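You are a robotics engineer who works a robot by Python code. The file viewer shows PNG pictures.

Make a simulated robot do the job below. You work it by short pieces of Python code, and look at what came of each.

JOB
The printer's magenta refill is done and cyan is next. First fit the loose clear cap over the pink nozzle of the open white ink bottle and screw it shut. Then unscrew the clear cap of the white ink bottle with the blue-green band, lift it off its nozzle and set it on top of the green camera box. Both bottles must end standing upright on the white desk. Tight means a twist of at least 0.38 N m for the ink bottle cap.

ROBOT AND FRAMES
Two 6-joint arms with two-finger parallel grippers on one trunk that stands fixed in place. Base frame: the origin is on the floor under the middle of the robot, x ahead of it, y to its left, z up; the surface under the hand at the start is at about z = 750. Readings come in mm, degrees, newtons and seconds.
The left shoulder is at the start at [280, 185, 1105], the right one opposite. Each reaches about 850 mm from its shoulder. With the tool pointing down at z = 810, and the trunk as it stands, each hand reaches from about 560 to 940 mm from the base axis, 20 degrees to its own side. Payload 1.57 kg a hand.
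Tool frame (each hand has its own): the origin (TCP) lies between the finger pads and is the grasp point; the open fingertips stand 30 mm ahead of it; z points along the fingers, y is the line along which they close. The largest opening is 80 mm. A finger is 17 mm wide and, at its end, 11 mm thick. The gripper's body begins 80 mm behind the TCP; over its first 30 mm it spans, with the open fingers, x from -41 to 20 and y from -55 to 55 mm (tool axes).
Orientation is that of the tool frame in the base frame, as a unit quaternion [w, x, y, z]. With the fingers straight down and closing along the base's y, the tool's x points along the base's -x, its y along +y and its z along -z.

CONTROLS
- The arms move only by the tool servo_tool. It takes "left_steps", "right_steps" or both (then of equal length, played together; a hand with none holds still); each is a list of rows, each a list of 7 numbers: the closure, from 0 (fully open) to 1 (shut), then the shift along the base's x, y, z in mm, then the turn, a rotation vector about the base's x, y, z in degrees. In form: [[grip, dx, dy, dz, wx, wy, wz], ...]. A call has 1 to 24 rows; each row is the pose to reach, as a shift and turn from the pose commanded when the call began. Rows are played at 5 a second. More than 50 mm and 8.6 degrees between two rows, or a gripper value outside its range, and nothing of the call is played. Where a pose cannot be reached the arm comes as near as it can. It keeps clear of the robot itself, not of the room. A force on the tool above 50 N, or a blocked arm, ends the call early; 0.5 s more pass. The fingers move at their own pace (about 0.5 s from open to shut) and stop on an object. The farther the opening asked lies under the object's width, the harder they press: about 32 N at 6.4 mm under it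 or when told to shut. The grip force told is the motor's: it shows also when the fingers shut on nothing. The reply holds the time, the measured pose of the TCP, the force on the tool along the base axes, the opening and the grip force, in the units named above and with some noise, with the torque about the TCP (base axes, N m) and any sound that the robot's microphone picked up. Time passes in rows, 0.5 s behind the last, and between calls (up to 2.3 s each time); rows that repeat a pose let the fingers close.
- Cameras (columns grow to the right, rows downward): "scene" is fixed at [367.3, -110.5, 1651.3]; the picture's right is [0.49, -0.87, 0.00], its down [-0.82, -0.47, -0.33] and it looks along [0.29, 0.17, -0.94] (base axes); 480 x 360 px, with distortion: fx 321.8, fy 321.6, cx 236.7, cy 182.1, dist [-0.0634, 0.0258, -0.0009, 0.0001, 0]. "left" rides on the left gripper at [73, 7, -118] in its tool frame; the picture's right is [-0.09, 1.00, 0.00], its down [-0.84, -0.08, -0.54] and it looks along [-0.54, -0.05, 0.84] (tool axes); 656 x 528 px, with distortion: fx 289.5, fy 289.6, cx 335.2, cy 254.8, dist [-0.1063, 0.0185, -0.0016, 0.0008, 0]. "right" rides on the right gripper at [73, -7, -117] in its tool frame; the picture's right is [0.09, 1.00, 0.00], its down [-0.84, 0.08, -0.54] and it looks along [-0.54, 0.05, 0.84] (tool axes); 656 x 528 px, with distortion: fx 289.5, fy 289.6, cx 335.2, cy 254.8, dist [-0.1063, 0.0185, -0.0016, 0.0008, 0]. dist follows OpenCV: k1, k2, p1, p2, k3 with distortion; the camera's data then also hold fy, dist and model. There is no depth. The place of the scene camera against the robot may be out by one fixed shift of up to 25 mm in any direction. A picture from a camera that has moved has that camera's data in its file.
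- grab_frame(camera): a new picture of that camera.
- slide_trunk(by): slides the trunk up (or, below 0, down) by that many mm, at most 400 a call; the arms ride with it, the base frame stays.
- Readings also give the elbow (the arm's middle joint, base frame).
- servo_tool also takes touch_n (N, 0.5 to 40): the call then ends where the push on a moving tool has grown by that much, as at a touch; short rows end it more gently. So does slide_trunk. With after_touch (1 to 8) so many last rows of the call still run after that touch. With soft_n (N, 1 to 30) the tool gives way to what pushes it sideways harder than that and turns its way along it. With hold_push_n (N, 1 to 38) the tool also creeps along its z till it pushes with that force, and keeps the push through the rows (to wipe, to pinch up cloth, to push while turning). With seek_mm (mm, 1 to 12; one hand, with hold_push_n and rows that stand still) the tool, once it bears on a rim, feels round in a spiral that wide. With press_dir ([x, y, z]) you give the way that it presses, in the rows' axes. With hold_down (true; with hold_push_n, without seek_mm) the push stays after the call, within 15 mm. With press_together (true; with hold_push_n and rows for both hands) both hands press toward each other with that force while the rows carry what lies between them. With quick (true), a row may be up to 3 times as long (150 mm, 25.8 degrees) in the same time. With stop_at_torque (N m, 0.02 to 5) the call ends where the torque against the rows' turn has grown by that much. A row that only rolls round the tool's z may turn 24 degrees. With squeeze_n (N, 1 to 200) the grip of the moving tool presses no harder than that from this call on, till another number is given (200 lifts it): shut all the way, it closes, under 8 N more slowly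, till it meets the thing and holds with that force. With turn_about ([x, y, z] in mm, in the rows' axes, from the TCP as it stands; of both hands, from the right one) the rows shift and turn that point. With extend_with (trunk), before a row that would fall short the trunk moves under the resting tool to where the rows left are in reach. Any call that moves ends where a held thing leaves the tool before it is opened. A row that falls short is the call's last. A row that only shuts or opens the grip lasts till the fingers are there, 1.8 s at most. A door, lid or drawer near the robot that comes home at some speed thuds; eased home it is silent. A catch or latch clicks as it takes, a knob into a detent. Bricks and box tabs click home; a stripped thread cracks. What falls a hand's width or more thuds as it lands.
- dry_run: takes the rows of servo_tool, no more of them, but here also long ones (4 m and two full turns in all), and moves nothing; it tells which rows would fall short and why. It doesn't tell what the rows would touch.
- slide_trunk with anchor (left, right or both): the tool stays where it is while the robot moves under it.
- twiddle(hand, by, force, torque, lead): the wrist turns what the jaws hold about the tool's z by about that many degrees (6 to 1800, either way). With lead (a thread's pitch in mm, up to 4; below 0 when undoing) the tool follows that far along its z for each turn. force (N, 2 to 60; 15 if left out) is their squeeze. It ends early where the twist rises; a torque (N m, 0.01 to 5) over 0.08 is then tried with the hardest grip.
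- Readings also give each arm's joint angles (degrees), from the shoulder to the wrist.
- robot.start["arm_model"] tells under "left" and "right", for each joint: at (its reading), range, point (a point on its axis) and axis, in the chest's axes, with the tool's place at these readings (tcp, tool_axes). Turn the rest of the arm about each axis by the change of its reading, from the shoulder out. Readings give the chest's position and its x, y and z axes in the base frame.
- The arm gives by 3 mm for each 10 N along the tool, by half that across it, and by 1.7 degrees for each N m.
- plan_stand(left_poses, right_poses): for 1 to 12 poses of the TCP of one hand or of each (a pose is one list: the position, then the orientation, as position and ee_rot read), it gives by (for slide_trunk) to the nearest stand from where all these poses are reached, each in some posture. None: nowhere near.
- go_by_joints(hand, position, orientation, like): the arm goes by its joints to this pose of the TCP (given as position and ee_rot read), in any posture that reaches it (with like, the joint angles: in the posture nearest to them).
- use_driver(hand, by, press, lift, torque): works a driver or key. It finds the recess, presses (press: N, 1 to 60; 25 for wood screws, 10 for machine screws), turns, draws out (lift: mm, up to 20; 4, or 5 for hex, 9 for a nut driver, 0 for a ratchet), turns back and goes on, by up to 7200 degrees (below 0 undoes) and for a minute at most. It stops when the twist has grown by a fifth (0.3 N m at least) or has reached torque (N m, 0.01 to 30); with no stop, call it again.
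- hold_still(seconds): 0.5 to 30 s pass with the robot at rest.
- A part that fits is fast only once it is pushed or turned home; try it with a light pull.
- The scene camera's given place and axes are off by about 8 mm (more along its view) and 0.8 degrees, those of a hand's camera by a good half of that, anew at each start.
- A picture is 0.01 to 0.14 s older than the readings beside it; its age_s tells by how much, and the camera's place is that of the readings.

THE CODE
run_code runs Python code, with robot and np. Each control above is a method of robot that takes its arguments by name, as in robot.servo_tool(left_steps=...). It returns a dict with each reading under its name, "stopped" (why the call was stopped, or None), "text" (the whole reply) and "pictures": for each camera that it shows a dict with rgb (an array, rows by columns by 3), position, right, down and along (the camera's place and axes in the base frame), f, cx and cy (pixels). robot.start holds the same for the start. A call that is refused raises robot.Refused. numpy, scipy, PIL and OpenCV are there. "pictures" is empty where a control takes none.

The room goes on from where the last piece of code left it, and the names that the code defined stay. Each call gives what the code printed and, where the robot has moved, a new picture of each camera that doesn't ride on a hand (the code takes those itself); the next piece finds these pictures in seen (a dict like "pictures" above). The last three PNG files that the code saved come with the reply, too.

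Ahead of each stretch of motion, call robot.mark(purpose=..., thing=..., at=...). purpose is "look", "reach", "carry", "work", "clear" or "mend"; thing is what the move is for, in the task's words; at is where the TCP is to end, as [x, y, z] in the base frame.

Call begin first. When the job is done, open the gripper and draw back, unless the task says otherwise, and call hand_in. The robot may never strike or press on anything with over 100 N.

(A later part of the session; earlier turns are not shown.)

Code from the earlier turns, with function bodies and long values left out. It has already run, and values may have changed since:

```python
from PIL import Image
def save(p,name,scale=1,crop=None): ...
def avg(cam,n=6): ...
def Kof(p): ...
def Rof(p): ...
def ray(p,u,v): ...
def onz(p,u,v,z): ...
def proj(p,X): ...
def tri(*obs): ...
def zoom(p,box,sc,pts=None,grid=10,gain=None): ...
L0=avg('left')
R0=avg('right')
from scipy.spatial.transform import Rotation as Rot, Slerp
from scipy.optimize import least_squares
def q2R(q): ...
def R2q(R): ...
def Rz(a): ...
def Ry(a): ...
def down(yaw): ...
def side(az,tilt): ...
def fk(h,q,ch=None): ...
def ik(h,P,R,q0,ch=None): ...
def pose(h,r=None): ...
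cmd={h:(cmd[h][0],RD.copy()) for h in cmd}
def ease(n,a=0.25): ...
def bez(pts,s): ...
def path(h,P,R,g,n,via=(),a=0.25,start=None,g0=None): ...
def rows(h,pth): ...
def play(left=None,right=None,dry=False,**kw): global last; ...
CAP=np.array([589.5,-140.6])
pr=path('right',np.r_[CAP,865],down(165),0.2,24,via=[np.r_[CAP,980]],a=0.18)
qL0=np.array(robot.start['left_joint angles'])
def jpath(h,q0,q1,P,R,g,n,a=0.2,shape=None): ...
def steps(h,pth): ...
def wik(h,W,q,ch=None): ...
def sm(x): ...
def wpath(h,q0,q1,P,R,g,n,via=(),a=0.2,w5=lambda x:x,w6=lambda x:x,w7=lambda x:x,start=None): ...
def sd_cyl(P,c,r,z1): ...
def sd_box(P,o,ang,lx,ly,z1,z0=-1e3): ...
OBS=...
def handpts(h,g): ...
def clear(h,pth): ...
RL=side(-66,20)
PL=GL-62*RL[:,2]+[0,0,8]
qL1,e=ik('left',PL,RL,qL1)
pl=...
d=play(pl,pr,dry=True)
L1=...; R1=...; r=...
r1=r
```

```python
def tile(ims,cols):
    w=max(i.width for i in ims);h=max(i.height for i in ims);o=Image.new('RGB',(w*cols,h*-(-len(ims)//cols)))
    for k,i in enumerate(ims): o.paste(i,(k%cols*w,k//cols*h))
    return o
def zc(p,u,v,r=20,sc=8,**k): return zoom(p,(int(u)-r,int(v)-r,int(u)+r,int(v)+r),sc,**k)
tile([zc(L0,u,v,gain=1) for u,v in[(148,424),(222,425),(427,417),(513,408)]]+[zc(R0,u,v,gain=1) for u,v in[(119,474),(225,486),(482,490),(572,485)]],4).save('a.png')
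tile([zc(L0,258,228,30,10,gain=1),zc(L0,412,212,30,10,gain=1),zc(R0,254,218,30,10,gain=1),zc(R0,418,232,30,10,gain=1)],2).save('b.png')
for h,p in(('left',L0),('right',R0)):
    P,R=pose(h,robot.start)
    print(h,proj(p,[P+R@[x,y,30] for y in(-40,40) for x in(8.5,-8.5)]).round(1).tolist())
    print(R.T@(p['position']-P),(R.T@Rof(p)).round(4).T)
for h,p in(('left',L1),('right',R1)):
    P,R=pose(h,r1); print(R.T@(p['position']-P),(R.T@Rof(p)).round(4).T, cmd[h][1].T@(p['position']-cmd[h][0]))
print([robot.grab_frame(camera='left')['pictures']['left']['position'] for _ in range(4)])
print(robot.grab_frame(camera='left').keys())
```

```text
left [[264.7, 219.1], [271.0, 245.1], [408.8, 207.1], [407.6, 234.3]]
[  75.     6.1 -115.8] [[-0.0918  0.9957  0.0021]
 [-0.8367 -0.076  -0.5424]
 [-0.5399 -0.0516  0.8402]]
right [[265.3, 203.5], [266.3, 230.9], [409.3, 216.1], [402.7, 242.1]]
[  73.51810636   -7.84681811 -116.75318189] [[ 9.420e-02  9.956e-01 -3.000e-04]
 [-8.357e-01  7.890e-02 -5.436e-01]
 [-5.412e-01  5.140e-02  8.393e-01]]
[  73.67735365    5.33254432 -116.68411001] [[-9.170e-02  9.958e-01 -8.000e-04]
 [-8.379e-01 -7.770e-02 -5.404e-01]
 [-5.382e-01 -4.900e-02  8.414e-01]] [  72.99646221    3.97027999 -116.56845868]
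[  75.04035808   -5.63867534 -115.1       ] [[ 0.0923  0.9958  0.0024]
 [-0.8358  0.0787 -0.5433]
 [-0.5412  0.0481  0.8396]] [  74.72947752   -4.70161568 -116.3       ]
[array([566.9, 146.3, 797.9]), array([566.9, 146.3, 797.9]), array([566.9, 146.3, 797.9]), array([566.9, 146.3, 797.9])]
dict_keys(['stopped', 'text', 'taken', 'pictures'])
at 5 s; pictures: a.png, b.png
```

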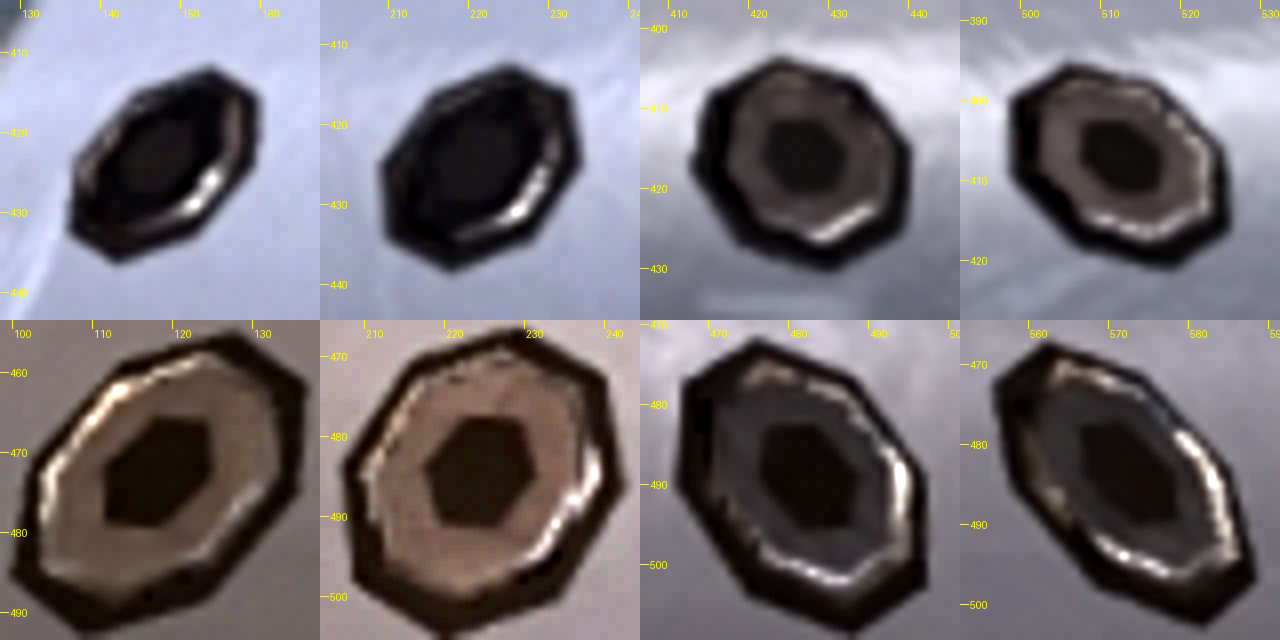

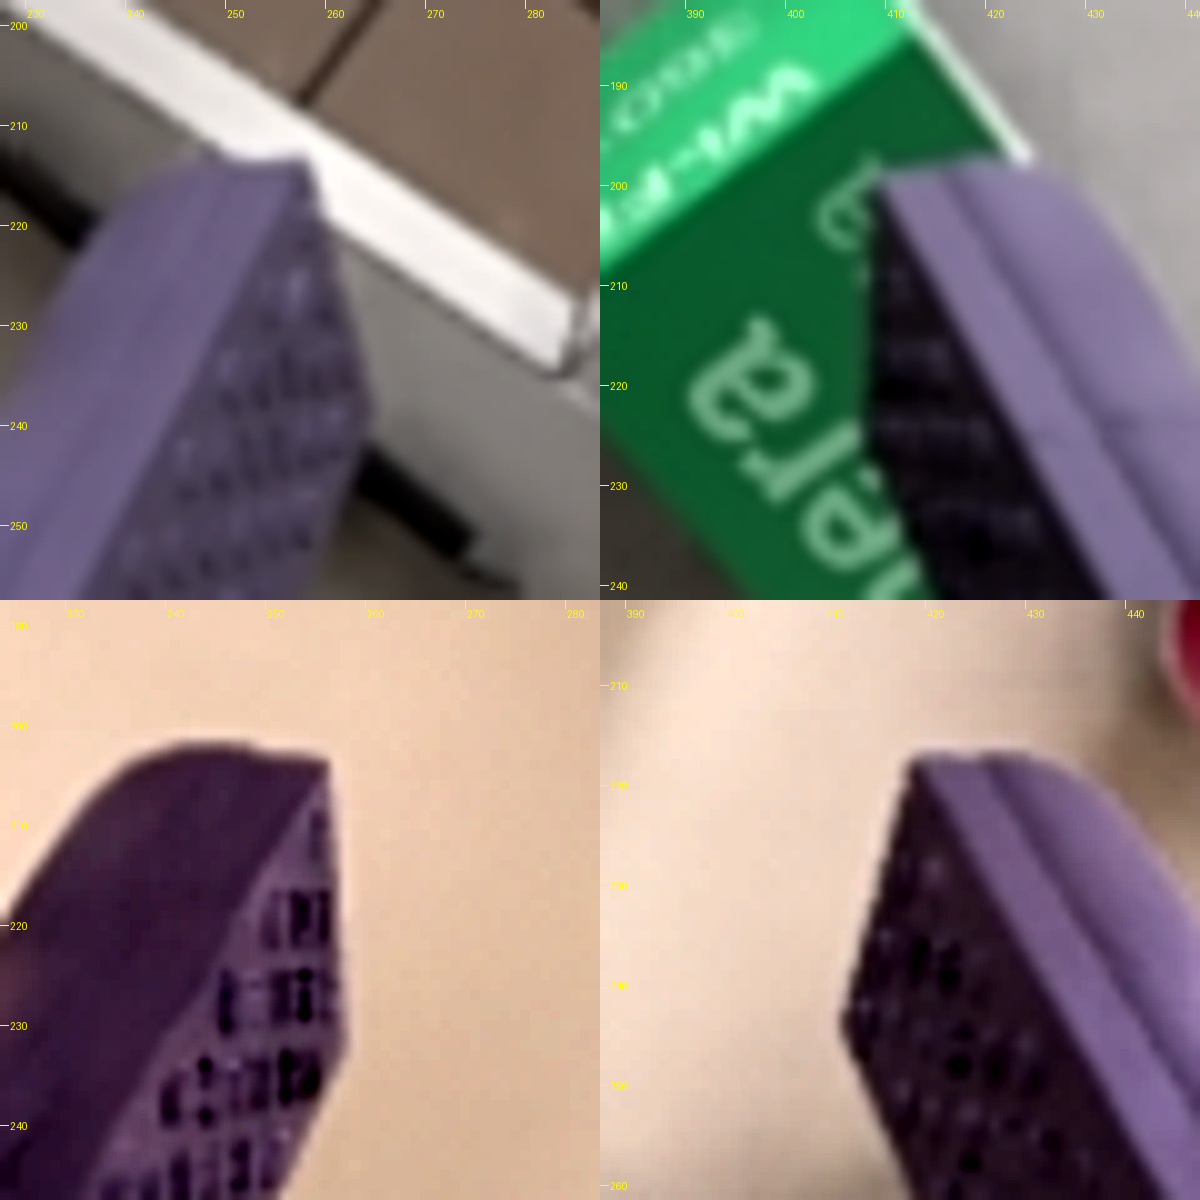

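```python
NOM={'left':np.array([73.,7,-118]),'right':np.array([73.,-7,-117])}
def orth(M): u,_,v=np.linalg.svd(M); return u@v
NR={'left':orth(np.array([[-.0918,.9958,0],[-.837,-.077,-.5415],[-.539,-.050,.8408]]).T),'right':orth(np.array([[.0925,.9957,0],[-.836,.078,-.543],[-.5408,.050,.8397]]).T)}
VIEWS={}
def addview(name,h,p,r):
    P,R=pose(h,r); Rc=orth(Rof(p))@NR[h].T; Pc=p['position']-Rc@NOM[h]
    Pf,Rf,_=fk(h,r[h+'_joint angles'],np.array(r['chest position']))
    print(name,P.round(1),Pc.round(1),Pf.round(1),Rot.from_matrix(Rc@R.T).as_rotvec(degrees=True).round(2),Rot.from_matrix(orth(Rf)@R.T).as_rotvec(degrees=True).round(2))
    VIEWS[name]=(h,(P+Pc)/2,orth(R+Rc),p)
addview('L0','left',L0,robot.start);addview('R0','right',R0,robot.start);addview('L1','left',L1,r1);addview('R1','right',R1,r1)
K=Kof(L0);DI=np.array(L0['dist'])
def pj(c):
    c=np.atleast_2d(c);x=c[:,0]/c[:,2];y=c[:,1]/c[:,2];r2=x*x+y*y;k=1+DI[0]*r2+DI[1]*r2*r2
    return np.stack([K[0,0]*(x*k+2*DI[2]*x*y+DI[3]*(r2+2*x*x))+K[0,2],K[1,1]*(y*k+DI[2]*(r2+2*y*y)+2*DI[3]*x*y)+K[1,2]],1)
TIPS={'left':[(258,213.5),(265,238.7),(409.2,199.3),(407.8,226)],'right':[(256.4,203.7),(258.2,232),(418.7,217.5),(411.5,243.7)]}
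SCR={'left':[(148.1,424.1),(221.8,425.4),(426.8,416.9),(512.5,408.3)],'right':[(118.3,473.9),(225,486),(481.9,490.1),(572,485)]}
OB=[('tip','L0',152.3,246.5,.6),('tip','R0',488.2,240.3,.6),('tip','L1',349.3,288.6,.6),('tip','R1',45.3,166.7,.8),
('neck','L0',160.2,238,.8),('neck','R0',480.3,230.8,.8),('neck','L1',346.5,254.1,.8),('neck','R1',93.5,147.5,1.2),
('ctop','L0',112.3,198.3,1.5),('ctop','R0',409,168.7,1.5),('ctop','L1',243.5,190.7,.6),('ctop','R1',335.7,184.5,.6),
('cbot','L1',237,144.5,.6),('band','L1',338.1,156.5,.7),('shoulder','L1',344,230.2,.7),
('pen','L0',225,212,1.5),('pen','R0',497.5,209,1.),('pen','L1',401.1,82.5,1.5),('corner','L0',283.6,235,.8),('corner','R0',532,246,.8)]
PT={'tip':[645,-40,877],'neck':[645,-40,854],'band':[645,-40,775],'shoulder':[645,-40,825],'ctop':[589,-140,790],'cbot':[589,-140,752],'pen':[649,35,760],'corner':[710,131,752]}
VERT=[('tip','neck'),('tip','band'),('tip','shoulder'),('ctop','cbot')]; LEV=[('cbot','corner')]; EXTRA=[]
def bundle(show=True):
    global HE,VP,PX
    vn=list(VIEWS);pn=list(PT)
    def un(x):
        he={h:(NOM[h]+x[6*i:6*i+3],Rot.from_rotvec(x[6*i+3:6*i+6],degrees=True).as_matrix()@NR[h]) for i,h in enumerate(('left','right'))}
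        o=19;vp={}
        for n in vn: vp[n]=(VIEWS[n][1]+x[o:o+3],Rot.from_rotvec(x[o+3:o+6],degrees=True).as_matrix()@VIEWS[n][2]);o+=6
        return he,vp,{n:x[o+3*i:o+3*i+3] for i,n in enumerate(pn)}
    def f(x,det=False):
        he,vp,px=un(x);res=[x[:12]/np.tile([4,4,4,.45,.45,.45],2),(x[16:19]-[8.5,40,30])/[.4,.5,.7],x[19:19+6*len(vn)]/np.tile([.6,.6,.6,.12,.12,.12],len(vn))]
        sx,sz,y1,y2,fx,fy,fz=x[12:19];D={}
        for h in he:
            t,R=he[h]
            a=pj((np.array([[a,b,fz] for b in(-fy,fy) for a in(fx,-fx)])-t)@R)-TIPS[h]
            b=pj((np.array([[sx,y,sz] for y in(-y2,-y1,y1,y2)])-t)@R)-SCR[h]
            res+=[a.ravel()/.6,b.ravel()/1.];D[h]=(a.round(1).tolist(),b.round(1).tolist())
        for n,v,u,w,s in OB:
            t,R=he[VIEWS[v][0]];P,Rt=vp[v];e=pj(((px[n]-P)@Rt-t)@R)[0]-[u,w];res.append(e/s);D[n,v]=e.round(1).tolist()
        for a,b in VERT: res.append((px[a]-px[b])[:2]/.15)
        for a,b in LEV: res.append((px[a]-px[b])[2:]/.5)
        for g in EXTRA: res.append(np.atleast_1d(g(he,vp,px)))
        return D if det else np.concatenate(res)
    x0=np.r_[np.zeros(12),20,-90,20,35,8.5,40,30,np.zeros(6*len(vn)),np.ravel([PT[n] for n in pn])]
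    s=least_squares(f,x0);HE,VP,PX=un(s.x);sd=np.sqrt(np.diag(np.linalg.pinv(s.jac.T@s.jac)))
    print('cost',round(2*s.cost,1),len(s.fun)-len(x0));print(s.x[:19].round(2),sd[:12].round(2))
    for i,n in enumerate(pn): print(n,PX[n].round(1),sd[19+6*len(vn)+3*i:][:3].round(1))
    if show: print(f(s.x,True))
bundle()
```

```text
L0 [ 533.9  243.7 1111.5] [ 532.   242.6 1109.4] [ 532.8  244.6 1110.2] [-0.12 -0.05 -0.  ] [-0.03  0.1   0.  ]
R0 [ 558.3 -244.7 1075.5] [ 557.8 -245.4 1075.3] [ 557.7 -243.7 1077. ] [ 0.03 -0.03  0.09] [ 0.   -0.11  0.11]
L1 [616.9  20.9 827. ] [615.9  19.3 825.7] [617.2  23.3 826. ] [0.07 0.01 0.06] [-0.04 -0.08  0.11]
R1 [ 589.  -141.2  866.2] [ 590.6 -142.8  864.3] [ 589.6 -139.8  866.2] [ 0.13 -0.01 -0.02] [ 0.12  0.02 -0.02]
cost 36.7 53
[-2.560e+00  3.200e-01  3.120e+00 -9.000e-02 -2.900e-01  3.600e-01
 -5.860e+00 -4.000e-01  1.353e+01 -1.300e-01 -5.000e-02  1.200e-01
  2.006e+01 -9.042e+01  1.816e+01  3.317e+01  8.020e+00  4.092e+01
  2.939e+01] [0.78 0.31 1.04 0.09 0.21 0.15 0.73 0.31 1.03 0.09 0.21 0.16]
tip [650.4 -43.4 872.2] [0.6 0.8 0.9]
neck [650.5 -43.4 845.9] [0.6 0.8 0.9]
band [650.5 -43.4 777.9] [0.6 0.8 0.8]
shoulder [650.4 -43.4 828.4] [0.6 0.9 0.9]
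ctop [ 594.5 -142.2  791.9] [0.6 0.7 0.9]
cbot [ 594.4 -142.2  750.1] [0.6 0.7 0.9]
pen [652.7  29.9 755.3] [1.2 1.4 1. ]
corner [717.  128.  750.2] [1.7 1.5 1. ]
{'left': ([[0.4, 0.0], [-0.1, 0.0], [-0.4, 0.3], [0.0, 0.2]], [[-0.4, 0.2], [-0.0, 0.1], [0.1, -0.1], [-0.0, -0.4]]), 'right': ([[0.1, -0.2], [-0.1, -0.1], [-0.0, -0.6], [0.0, 0.2]], [[0.2, 0.0], [0.0, -0.1], [-0.1, 0.3], [-0.1, -0.1]]), ('tip', 'L0'): [-0.2, 0.2], ('tip', 'R0'): [0.3, 0.1], ('tip', 'L1'): [0.0, -0.1], ('tip', 'R1'): [-0.0, -0.4], ('neck', 'L0'): [0.4, -0.0], ('neck', 'R0'): [-0.4, -0.2], ('neck', 'L1'): [-0.1, 0.1], ('neck', 'R1'): [-0.1, 1.0], ('ctop', 'L0'): [-0.4, 0.4], ('ctop', 'R0'): [-0.3, 0.7], ('ctop', 'L1'): [0.2, -0.3], ('ctop', 'R1'): [0.1, 0.5], ('cbot', 'L1'): [0.3, -0.0], ('band', 'L1'): [-0.3, 0.0], ('shoulder', 'L1'): [0.2, -0.0], ('pen', 'L0'): [-1.9, -1.8], ('pen', 'R0'): [0.1, 0.4], ('pen', 'L1'): [0.5, -0.1], ('corner', 'L0'): [0.1, 0.1], ('corner', 'R0'): [-0.1, -0.2]}
at 5 s; pictures: none, as the robot has not moved
```

```python
def cal(name):
    h,_,_,p=VIEWS[name];P,Rt=VP[name];t,R=HE[h];q=dict(p);q['position']=P+Rt@t;M=Rt@R
    q['right'],q['down'],q['along']=M.T;return q
MB=PX['neck'][:2].copy();CAP=PX['ctop'][:2].copy()
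GL=np.r_[MB,795]-8*RL[:,2]
pl=path('left',GL,RL,0.25,7,via=[GL-35*RL[:,2]])
pr=path('right',np.r_[CAP,789],down(165),0.28,7,via=[np.r_[CAP,840]])
print(clear('left',pl),clear('right',pr))
d=play(pl,pr,dry=True)
if 'every row is in reach' in d['text']:
    robot.mark(purpose='reach',thing='loose clear cap and open magenta ink bottle',at=[*map(float,CAP),789.])
    r=play(pl,pr); r2=r
    L2=avg('left');R2=avg('right')
    save(L2,'l.png',2); save(R2,'r.png',2)
```

```text
{'tape': (55.6, 0, [76.0, 7.0, -126.0]), 'mag': (10.0, 6, [9.0, -30.0, 10.0]), 'tray': (15.8, 6, [-9.0, 41.0, 30.0]), 'desk': (25.0, 6, [9.0, -30.0, 30.0])} {'mag': (35.6, 4, [20.0, -55.0, -80.0]), 'desk': (5.0, 6, [-9.0, -29.0, 30.0])}
every row is in reach
time: 7.4
left_position: [645.9, -36.8, 796.9]
left_ee_rot: [0.481, 0.446, 0.687, -0.313]
left_wrist_force: [0.4, 0.0, -0.2]
left_moment: [0.0, -0.01, 0.01]
left_finger_gap: 59.0
left_grasp_force: 0.1
left_joint angles: [-5.9, 73.6, 0.0, 121.8, -56.5, -78.2, -13.6]
left_elbow: [606.9, 151.3, 1164.5]
right_position: [592.7, -142.8, 791.5]
right_ee_rot: [0.0, 0.991, -0.132, -0.001]
right_wrist_force: [0.0, -0.2, 0.1]
right_moment: [0.0, -0.02, -0.01]
right_finger_gap: 57.9
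right_grasp_force: 0.1
right_joint angles: [-7.6, 46.9, 0.0, 129.8, 2.4, 3.4, -159.6]
right_elbow: [540.6, -150.8, 1303.4]
left joints allow a turn about the tool's z of: [150.0, -180.0]
right joints allow a turn about the tool's z of: [340.0, -20.0]
trunk travel left (down, up): [-700.0, 290.0]
chest position: [280.3, 1.3, 1105.2]
chest axes: [[1.0, 0.0, -0.0001], [0.0, 1.0, 0.0], [0.0001, 0.0, 1.0]]
at 7 s; pictures: scene, l.png, r.png
```

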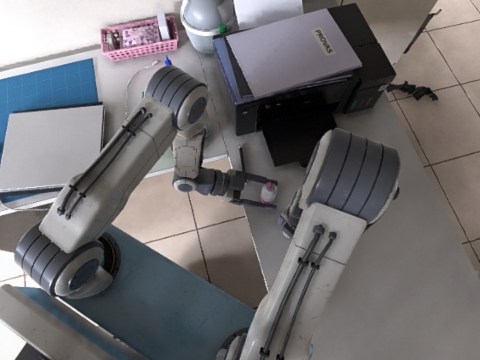

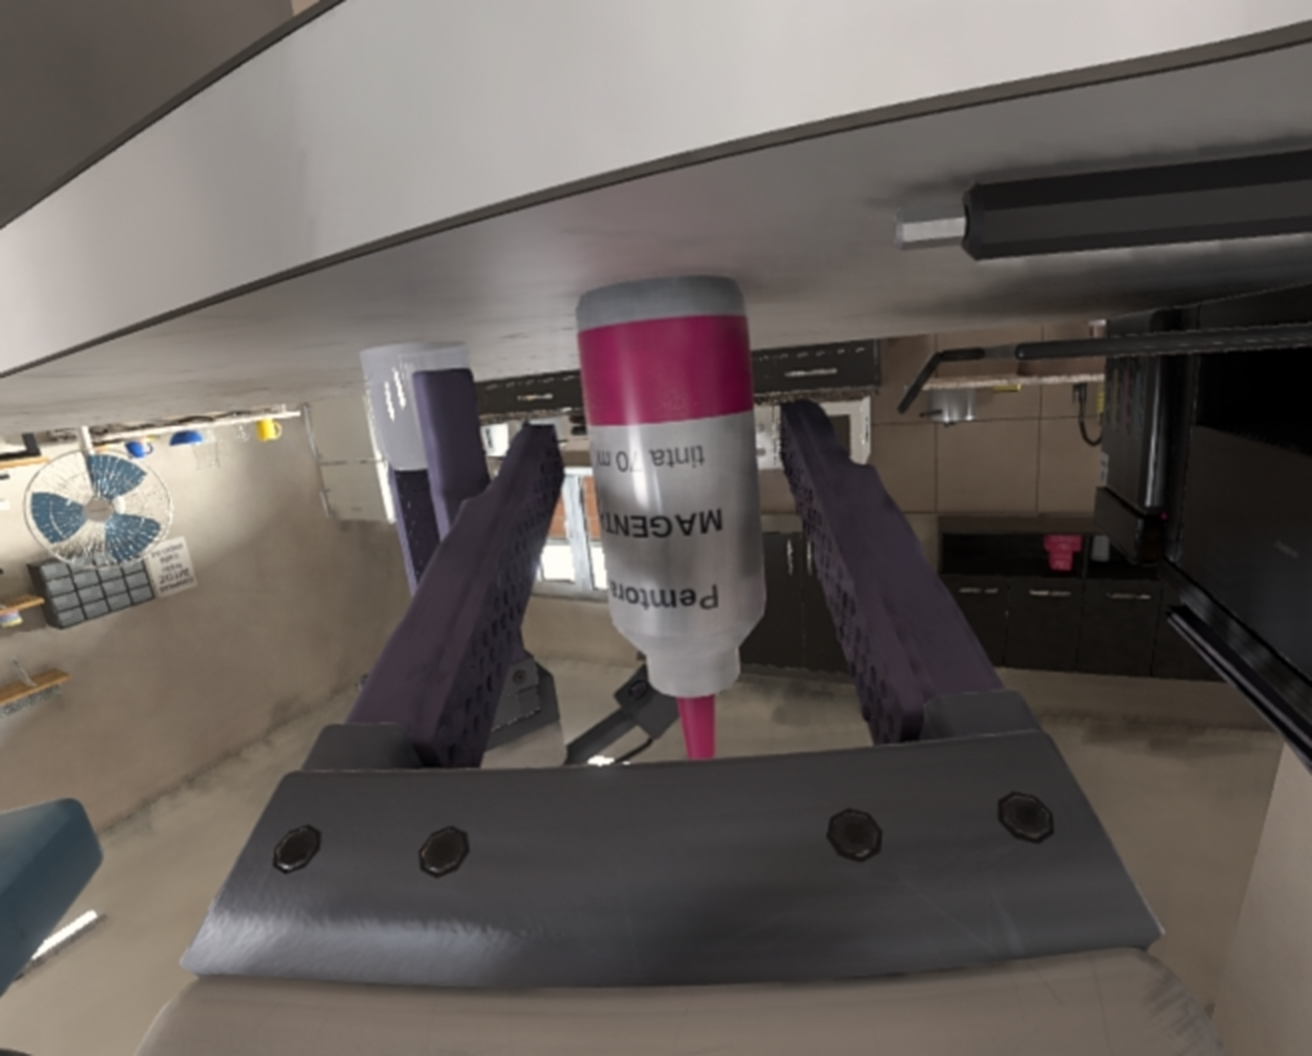

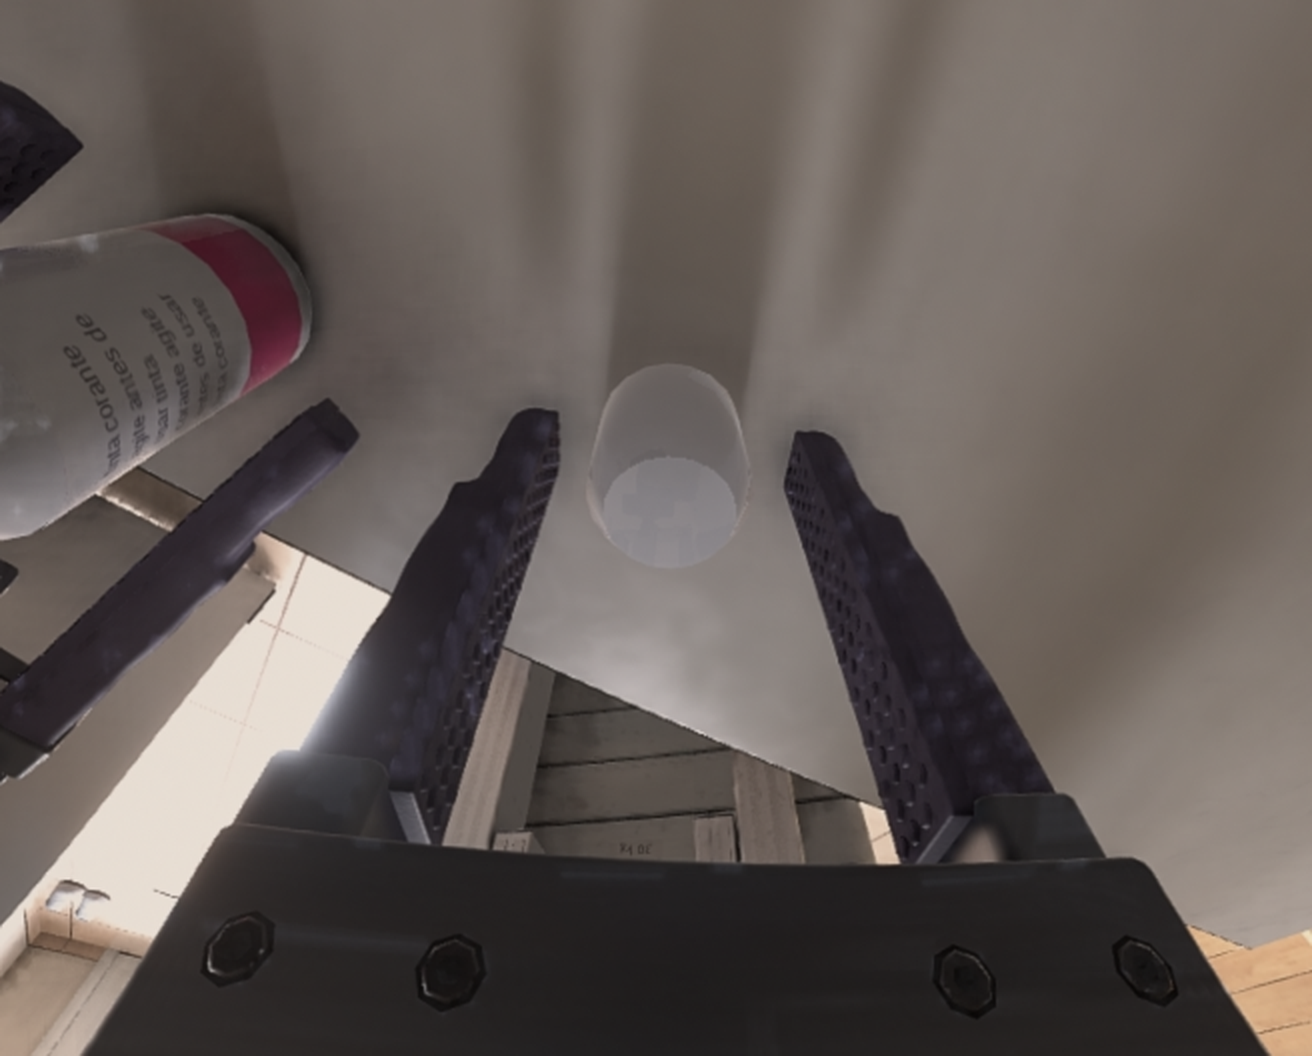

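```python
addview('L2','left',L2,r2);addview('R2','right',R2,r2)
print(cmd)
zoom(L2,(270,120,400,390),4).save('l.png')
zoom(R2,(270,170,410,295),8,gain=1).save('r.png')
zoom(L2,(165,160,265,260),9,gain=1).save('l2.png')
```

```text
L2 [645.9 -36.8 796.9] [645.2 -38.7 796.8] [646.3 -36.2 797. ] [ 0.06 -0.02 -0.03] [-0.03 -0.05 -0.11]
R2 [ 592.7 -142.8  791.5] [ 592.8 -143.6  790.7] [ 593.4 -141.4  790.1] [ 0.08 -0.02 -0.02] [ 0.11  0.   -0.03]
{'left': (array([647.42391657, -36.53217967, 797.73616115]), array([[-1.39112125e-01,  9.13545462e-01,  3.82207424e-01],
       [ 3.12450948e-01,  4.06736645e-01, -8.58451930e-01],
       [-9.39692621e-01, -3.65256728e-16, -3.42020145e-01]])), 'right': (array([ 594.45995553, -142.21424676,  789.        ]), array([[ 0.96592583, -0.25881905,  0.        ],
       [-0.25881905, -0.96592583,  0.        ],
       [ 0.        ,  0.        , -1.        ]]))}
at 7 s; pictures: l.png, r.png, l2.png
```

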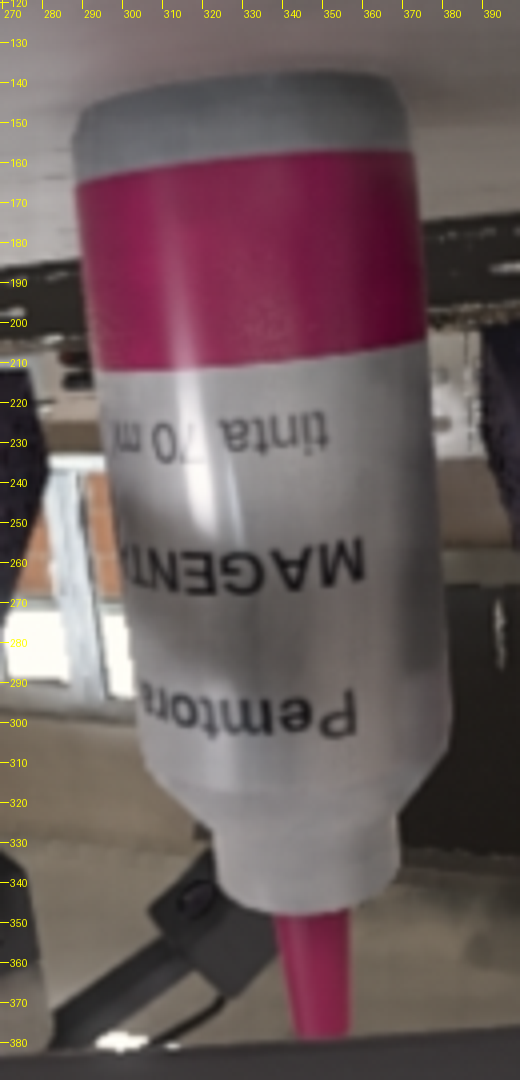

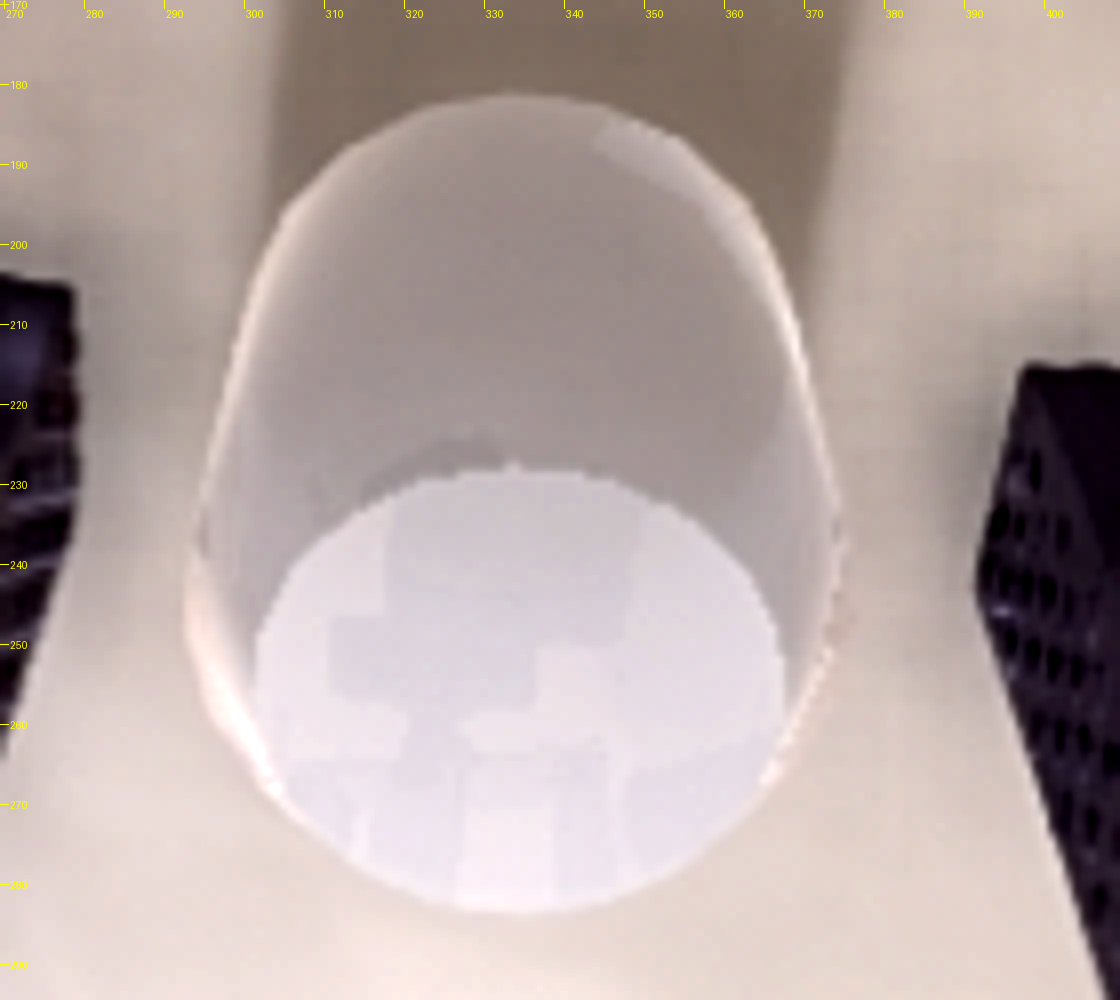

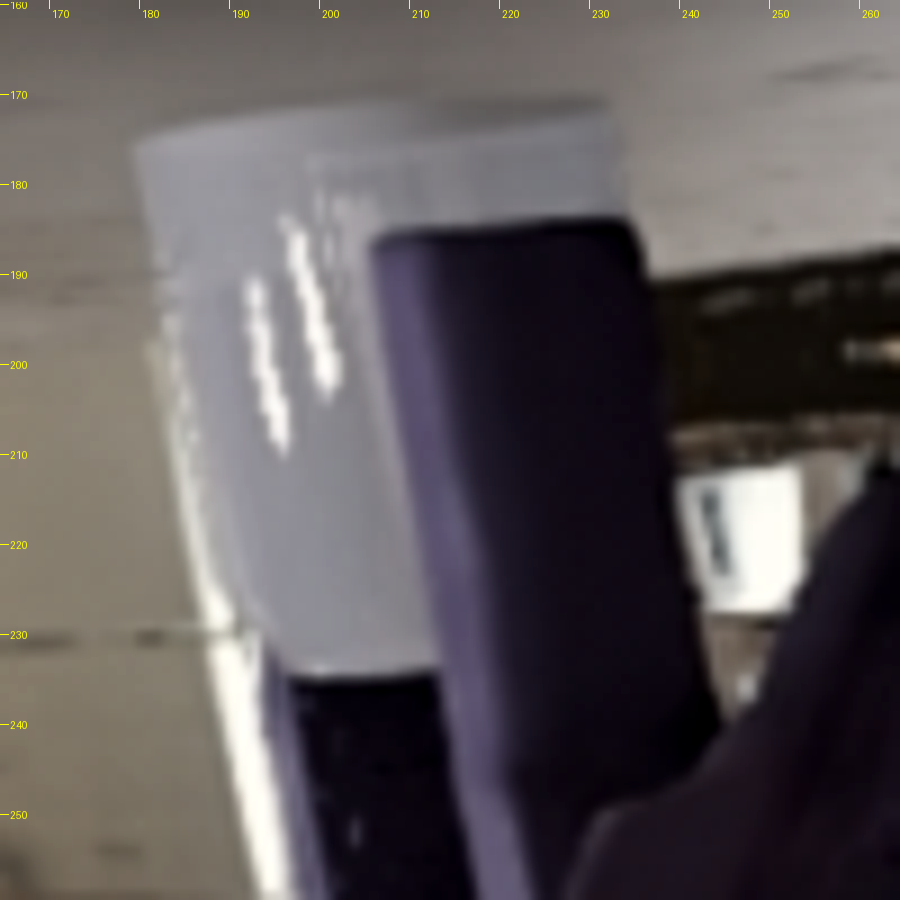

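```python
OB=[o for o in OB if o[:2]!=('ctop','R1')]+[('ctop','R1',335.7,185.2,.6),('ctop','R2',334.6,257.6,.6),('band','L2',334.5,208.2,.8),('neck','L2',346.8,337.6,1.2),('shoulder','L2',343.6,307,1.5),('cbot','L2',206.3,173.2,.8),('pen','L2',448,115.5,2.5)]
bundle()
for n,v in(('ctop','R2'),('cbot','R2'),('band','L2'),('neck','L2')): print(n,((PX[n]-VP[v][0])@VP[v][1]).round(1),VP[v][0].round(1))
l0,r0=cal('L0'),cal('R0')
print('cyan cap top',tri((l0,340.8,285.5),(r0,624,307.5)))
print('cyan bottom',tri((l0,339.5,243),(r0,574.5,264.5)))
print('tape top',tri((l0,343.3,211.8),(r0,617.5,236)))
print('box',tri((l0,373.2,215),(r0,655,245.5)),tri((l0,428,276),(r0,649.5,305)))
print('printer',tri((l0,293,265),(r0,521,276)),tri((l0,283,320),(r0,569,335)),tri((l0,278,327),(r0,582,344)))
```

```text
cost 43.3 65
[-2.770e+00  3.900e-01  3.660e+00 -5.000e-02 -2.700e-01  3.900e-01
 -6.060e+00 -4.800e-01  1.410e+01 -1.500e-01 -4.000e-02  7.000e-02
  1.971e+01 -8.980e+01  1.822e+01  3.328e+01  8.000e+00  4.082e+01
  2.960e+01] [0.7  0.3  0.98 0.09 0.19 0.14 0.66 0.31 0.96 0.09 0.19 0.16]
tip [650.  -43.4 872.1] [0.5 0.8 0.8]
neck [650.  -43.4 846.2] [0.5 0.8 0.8]
band [650.  -43.3 778.5] [0.5 0.8 0.6]
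shoulder [650.  -43.4 828.7] [0.5 0.8 0.7]
ctop [ 593.8 -141.9  792.4] [0.5 0.5 0.7]
cbot [ 593.8 -141.9  750.1] [0.5 0.5 0.7]
pen [652.3  29.4 755.2] [1.2 1.3 0.8]
corner [716.4 127.8 750.1] [1.6 1.5 0.8]
{'left': ([[0.5, 0.0], [0.0, 0.0], [-0.3, 0.3], [0.1, 0.2]], [[-0.4, 0.2], [-0.1, 0.1], [0.1, -0.0], [0.0, -0.4]]), 'right': ([[0.1, -0.2], [-0.2, -0.1], [0.0, -0.5], [0.0, 0.3]], [[0.2, -0.0], [0.1, -0.1], [-0.1, 0.3], [-0.2, -0.1]]), ('tip', 'L0'): [-0.2, 0.1], ('tip', 'R0'): [0.4, 0.1], ('tip', 'L1'): [0.1, -0.2], ('tip', 'R1'): [-0.0, -0.4], ('neck', 'L0'): [0.4, -0.0], ('neck', 'R0'): [-0.3, -0.2], ('neck', 'L1'): [-0.0, 0.3], ('neck', 'R1'): [-0.4, 1.2], ('ctop', 'L0'): [-0.5, 0.4], ('ctop', 'R0'): [-0.0, 0.5], ('ctop', 'L1'): [0.1, -0.1], ('cbot', 'L1'): [0.1, -0.4], ('band', 'L1'): [-0.2, 0.6], ('shoulder', 'L1'): [0.3, 0.2], ('pen', 'L0'): [-2.0, -1.8], ('pen', 'R0'): [-0.2, 0.3], ('pen', 'L1'): [-0.1, -0.9], ('corner', 'L0'): [0.2, 0.0], ('corner', 'R0'): [-0.2, -0.2], ('ctop', 'R1'): [0.1, 0.6], ('ctop', 'R2'): [-0.0, -0.2], ('band', 'L2'): [-0.1, -0.5], ('neck', 'L2'): [-0.5, -0.9], ('shoulder', 'L2'): [-0.2, -0.6], ('cbot', 'L2'): [0.3, 0.6], ('pen', 'L2'): [0.9, 1.4]}
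ctop [ 0.2 -1.4 -1.5] [ 593.2 -143.2  790.8]
cbot [ 0.3 -1.4 40.7] [ 593.2 -143.2  790.8]
band [14.7  1.7 12.2] [645.8 -38.1 796.6]
neck [-48.8   1.6 -10.9] [645.8 -38.1 796.6]
cyan cap top (array([742.8, 231.1, 879.9]), [0.2, 0.2])
cyan bottom (array([742.1, 230.7, 757.4]), [2.0, 2.0])
tape top (array([661.5, 243.8, 791.1]), [0.0, 0.0])
box (array([657.8, 289.4, 821.2]), [0.3, 0.3]) (array([784.8, 383.2, 820.6]), [0.3, 0.3])
printer (array([782.1, 134.1, 754.6]), [0.7, 0.7]) (array([784.9, 135.6, 902. ]), [0.6, 0.6]) (array([775.2, 133.7, 927.1]), [0.4, 0.4])
at 7 s; pictures: none, as the robot has not moved
```

```python
Pl=cmd['left'][0]+1.4*RL[:,1]; RR=down(165); Pr=cmd['right'][0]-1.2*RR[:,1]
robot.mark(purpose='reach',thing='loose clear cap and open magenta ink bottle',at=list(map(float,Pr)))
r=play([(0.35,Pl,RL),(0.42,Pl,RL),(1,Pl,RL)],[(0.38,Pr,RR),(0.46,Pr,RR),(1,Pr,RR)],squeeze_n=20); r3=r
L3=avg('left');R3=avg('right')
save(L3,'l.png',2); save(R3,'r.png',2)
```

```text
time: 8.9
left_position: [648.1, -35.7, 796.4]
left_ee_rot: [0.481, 0.446, 0.687, -0.313]
left_wrist_force: [-0.1, 0.5, 1.2]
left_mean force: [-0.11, 0.17, 0.13]
left_moment: [0.01, 0.02, 0.02]
left_finger_gap: 38.1
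left_grasp_force: 18.4
left_joint angles: [-5.7, 73.6, 0.0, 121.5, -56.7, -78.0, -13.3]
left_elbow: [607.5, 151.4, 1163.3]
right_position: [594.4, -142.8, 789.5]
right_ee_rot: [0.0, 0.991, -0.132, -0.001]
right_wrist_force: [-0.2, 0.2, 0.0]
right_mean force: [0.14, -0.04, -0.04]
right_moment: [-0.02, -0.01, -0.02]
right_finger_gap: 34.4
right_grasp_force: 18.3
right_joint angles: [-7.8, 46.9, 0.0, 129.6, 2.3, 3.7, -159.4]
right_elbow: [544.3, -148.6, 1304.9]
left joints allow a turn about the tool's z of: [150.0, -180.0]
right joints allow a turn about the tool's z of: [340.0, -20.0]
trunk travel left (down, up): [-700.0, 290.0]
chest position: [280.3, 1.3, 1105.2]
chest axes: [[1.0, 0.0, -0.0001], [0.0, 1.0, 0.0], [0.0001, 0.0, 1.0]]
at 9 s; pictures: scene, l.png, r.png
```

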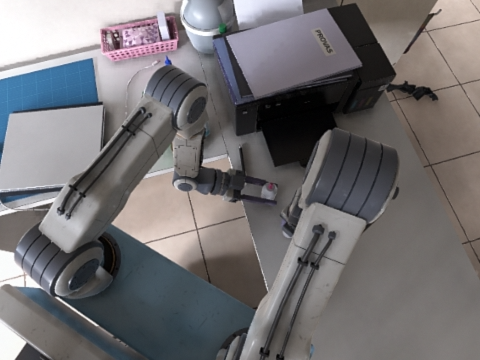

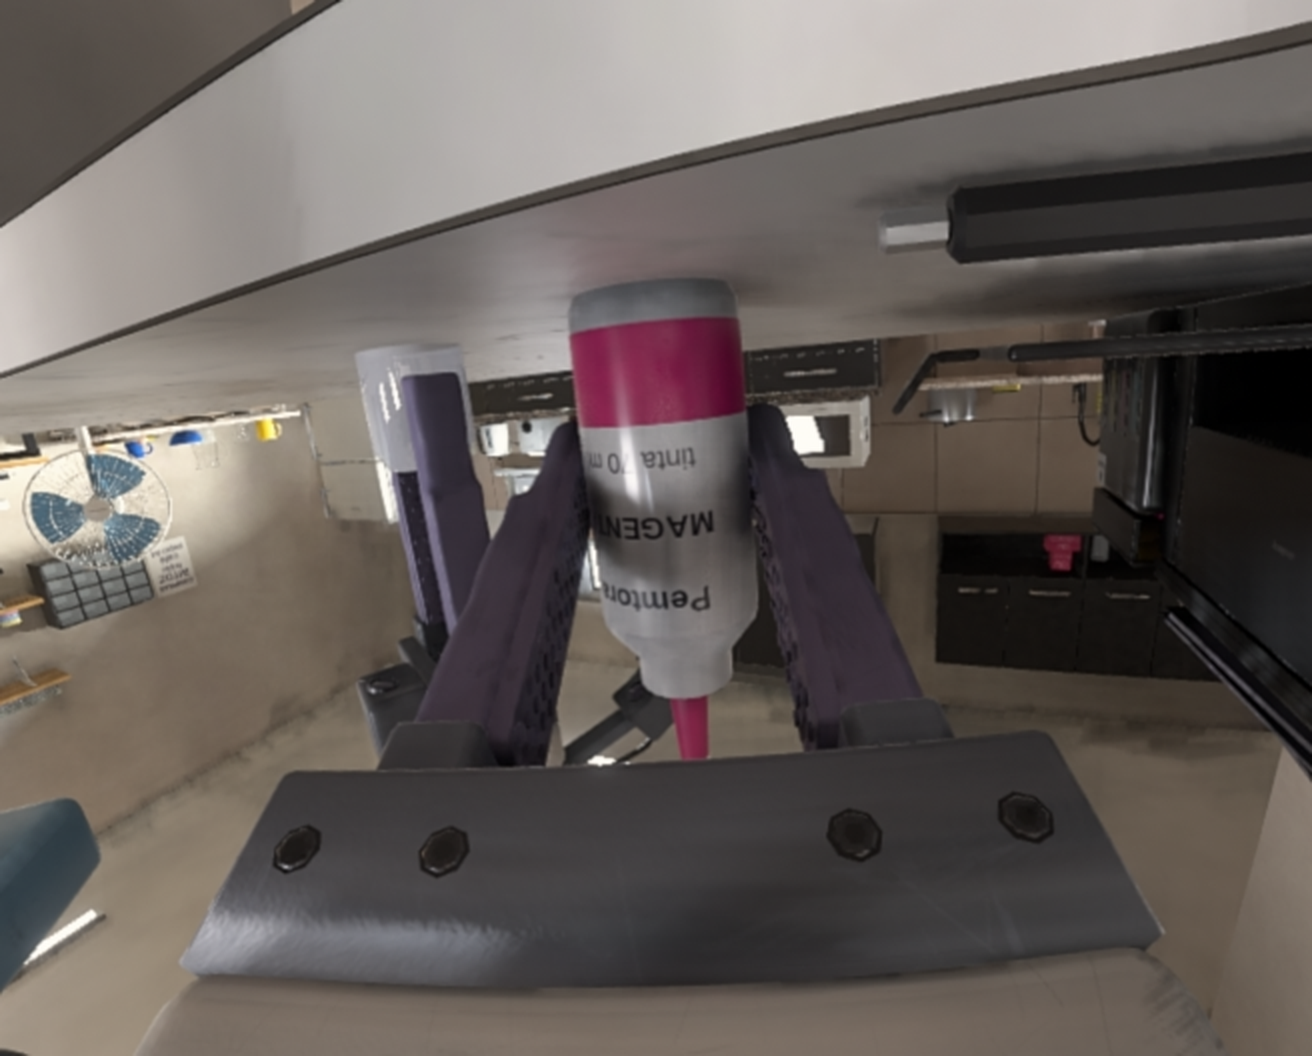

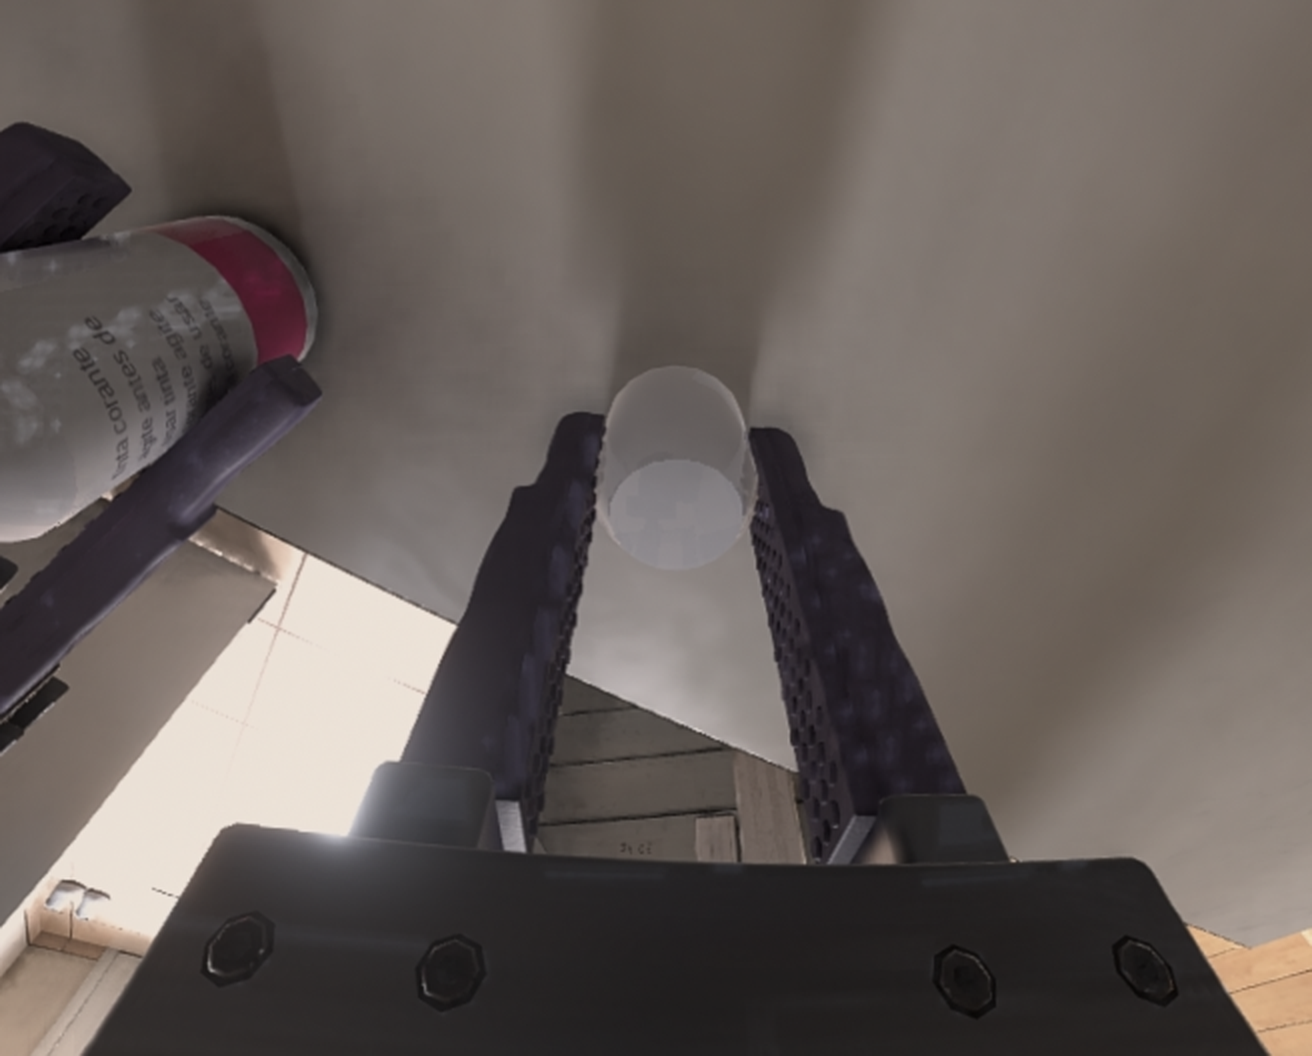

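```python
MB=PX['neck'][:2].copy(); CY=np.array([742.6,231.])
OBS['tape']=lambda P:sd_cyl(P,[661.5,243.8],41.5,792); OBS['box']=lambda P:sd_box(P,[657.8,289.4],36.5,(0,160),(0,75),822)
OBS['printer']=lambda P:sd_box(P,[775,133.5],45,(0,350),(-450,0),935); OBS['cyan']=lambda P:sd_cyl(P,CY,20,881); OBS['mag']=lambda P:sd_cyl(P,MB,20,881)
OBS['desk']=lambda P:np.minimum(sd_box(P,[716,128],46,(-900,600),(-600,0),750.5),sd_box(P,[716,128],46,(0,600),(-600,1200),750.5))
T=MB+[0.8,0.5]; P0=cmd['right'][0]
pr=path('right',np.r_[T,893],down(183),1,15,via=[np.r_[P0[:2],900],np.r_[P0[:2],960],np.r_[T,975],np.r_[T,950],np.r_[T,935],np.r_[T,915]],a=0.33)
for g,p,R in pr: print(p.round(),round(np.linalg.norm(p[:2]-MB),1),'rim',round(p[2]-40.3))
print(steps('right',pr)); print(clear('right',pr))
ok=all(not(4<np.linalg.norm(p[:2]-MB)<40) or p[2]-40.3>882 for g,p,R in pr)
d=play(None,pr,dry=True); print(ok)
if ok and 'every row is in reach' in d['text']:
    robot.mark(purpose='carry',thing='loose clear cap',at=[*map(float,T),893.])
    r=play(None,pr); r4=r
    L4=avg('left');R4=avg('right')
    zoom(L4,(270,270,410,390),8).save('l.png'); zoom(R4,(250,110,430,300),6,gain=1).save('r.png')
```

```text
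[ 595. -141.  792.] 112.2 rim 751
[ 595. -141.  800.] 112.2 rim 760
[ 595. -141.  814.] 112.1 rim 774
[ 595. -140.  833.] 111.4 rim 793
[ 596. -138.  858.] 109.0 rim 818
[ 599. -133.  885.] 103.0 rim 845
[ 605. -123.  910.] 91.7 rim 870
[ 614. -108.  931.] 74.2 rim 891
[625. -88. 945.] 50.8 rim 905
[639. -64. 950.] 23.9 rim 909
[649. -47. 937.] 3.6 rim 897
[651. -43. 918.] 0.7 rim 878
[651. -43. 904.] 0.9 rim 864
[651. -43. 896.] 0.9 rim 855
[651. -43. 893.] 0.9 rim 853
(np.float64(27.469872334770745), np.float64(1.7910447761194046))
{'mag': (-11.8, 14, [-9.0, -0.0, 30.0]), 'desk': (11.3, 0, [-9.0, -0.0, 30.0])}
every row is in reach
True
time: 12.4
left_position: [648.1, -35.7, 796.4]
left_ee_rot: [0.481, 0.445, 0.687, -0.312]
left_wrist_force: [0.2, -0.5, 0.9]
left_moment: [-0.02, -0.05, -0.01]
left_finger_gap: 38.1
left_grasp_force: 18.4
left_joint angles: [-5.6, 73.6, 0.0, 121.5, -56.7, -78.0, -13.3]
left_elbow: [607.5, 151.4, 1163.3]
right_position: [651.0, -41.8, 894.3]
right_ee_rot: [0.001, 1.0, 0.027, -0.002]
right_wrist_force: [0.0, -0.3, -1.2]
right_moment: [-0.02, 0.03, 0.0]
right_finger_gap: 34.4
right_grasp_force: 18.1
right_joint angles: [-21.1, 35.3, 0.0, 114.3, -0.1, 30.6, -161.8]
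right_elbow: [482.9, -108.0, 1353.7]
right joints allow a turn about the tool's z of: [330.0, -10.0]
trunk travel left (down, up): [-700.0, 290.0]
chest position: [280.3, 1.3, 1105.2]
chest axes: [[1.0, 0.0, -0.0001], [0.0, 1.0, 0.0], [0.0001, 0.0, 1.0]]
at 12 s; pictures: scene, l.png, r.png
```

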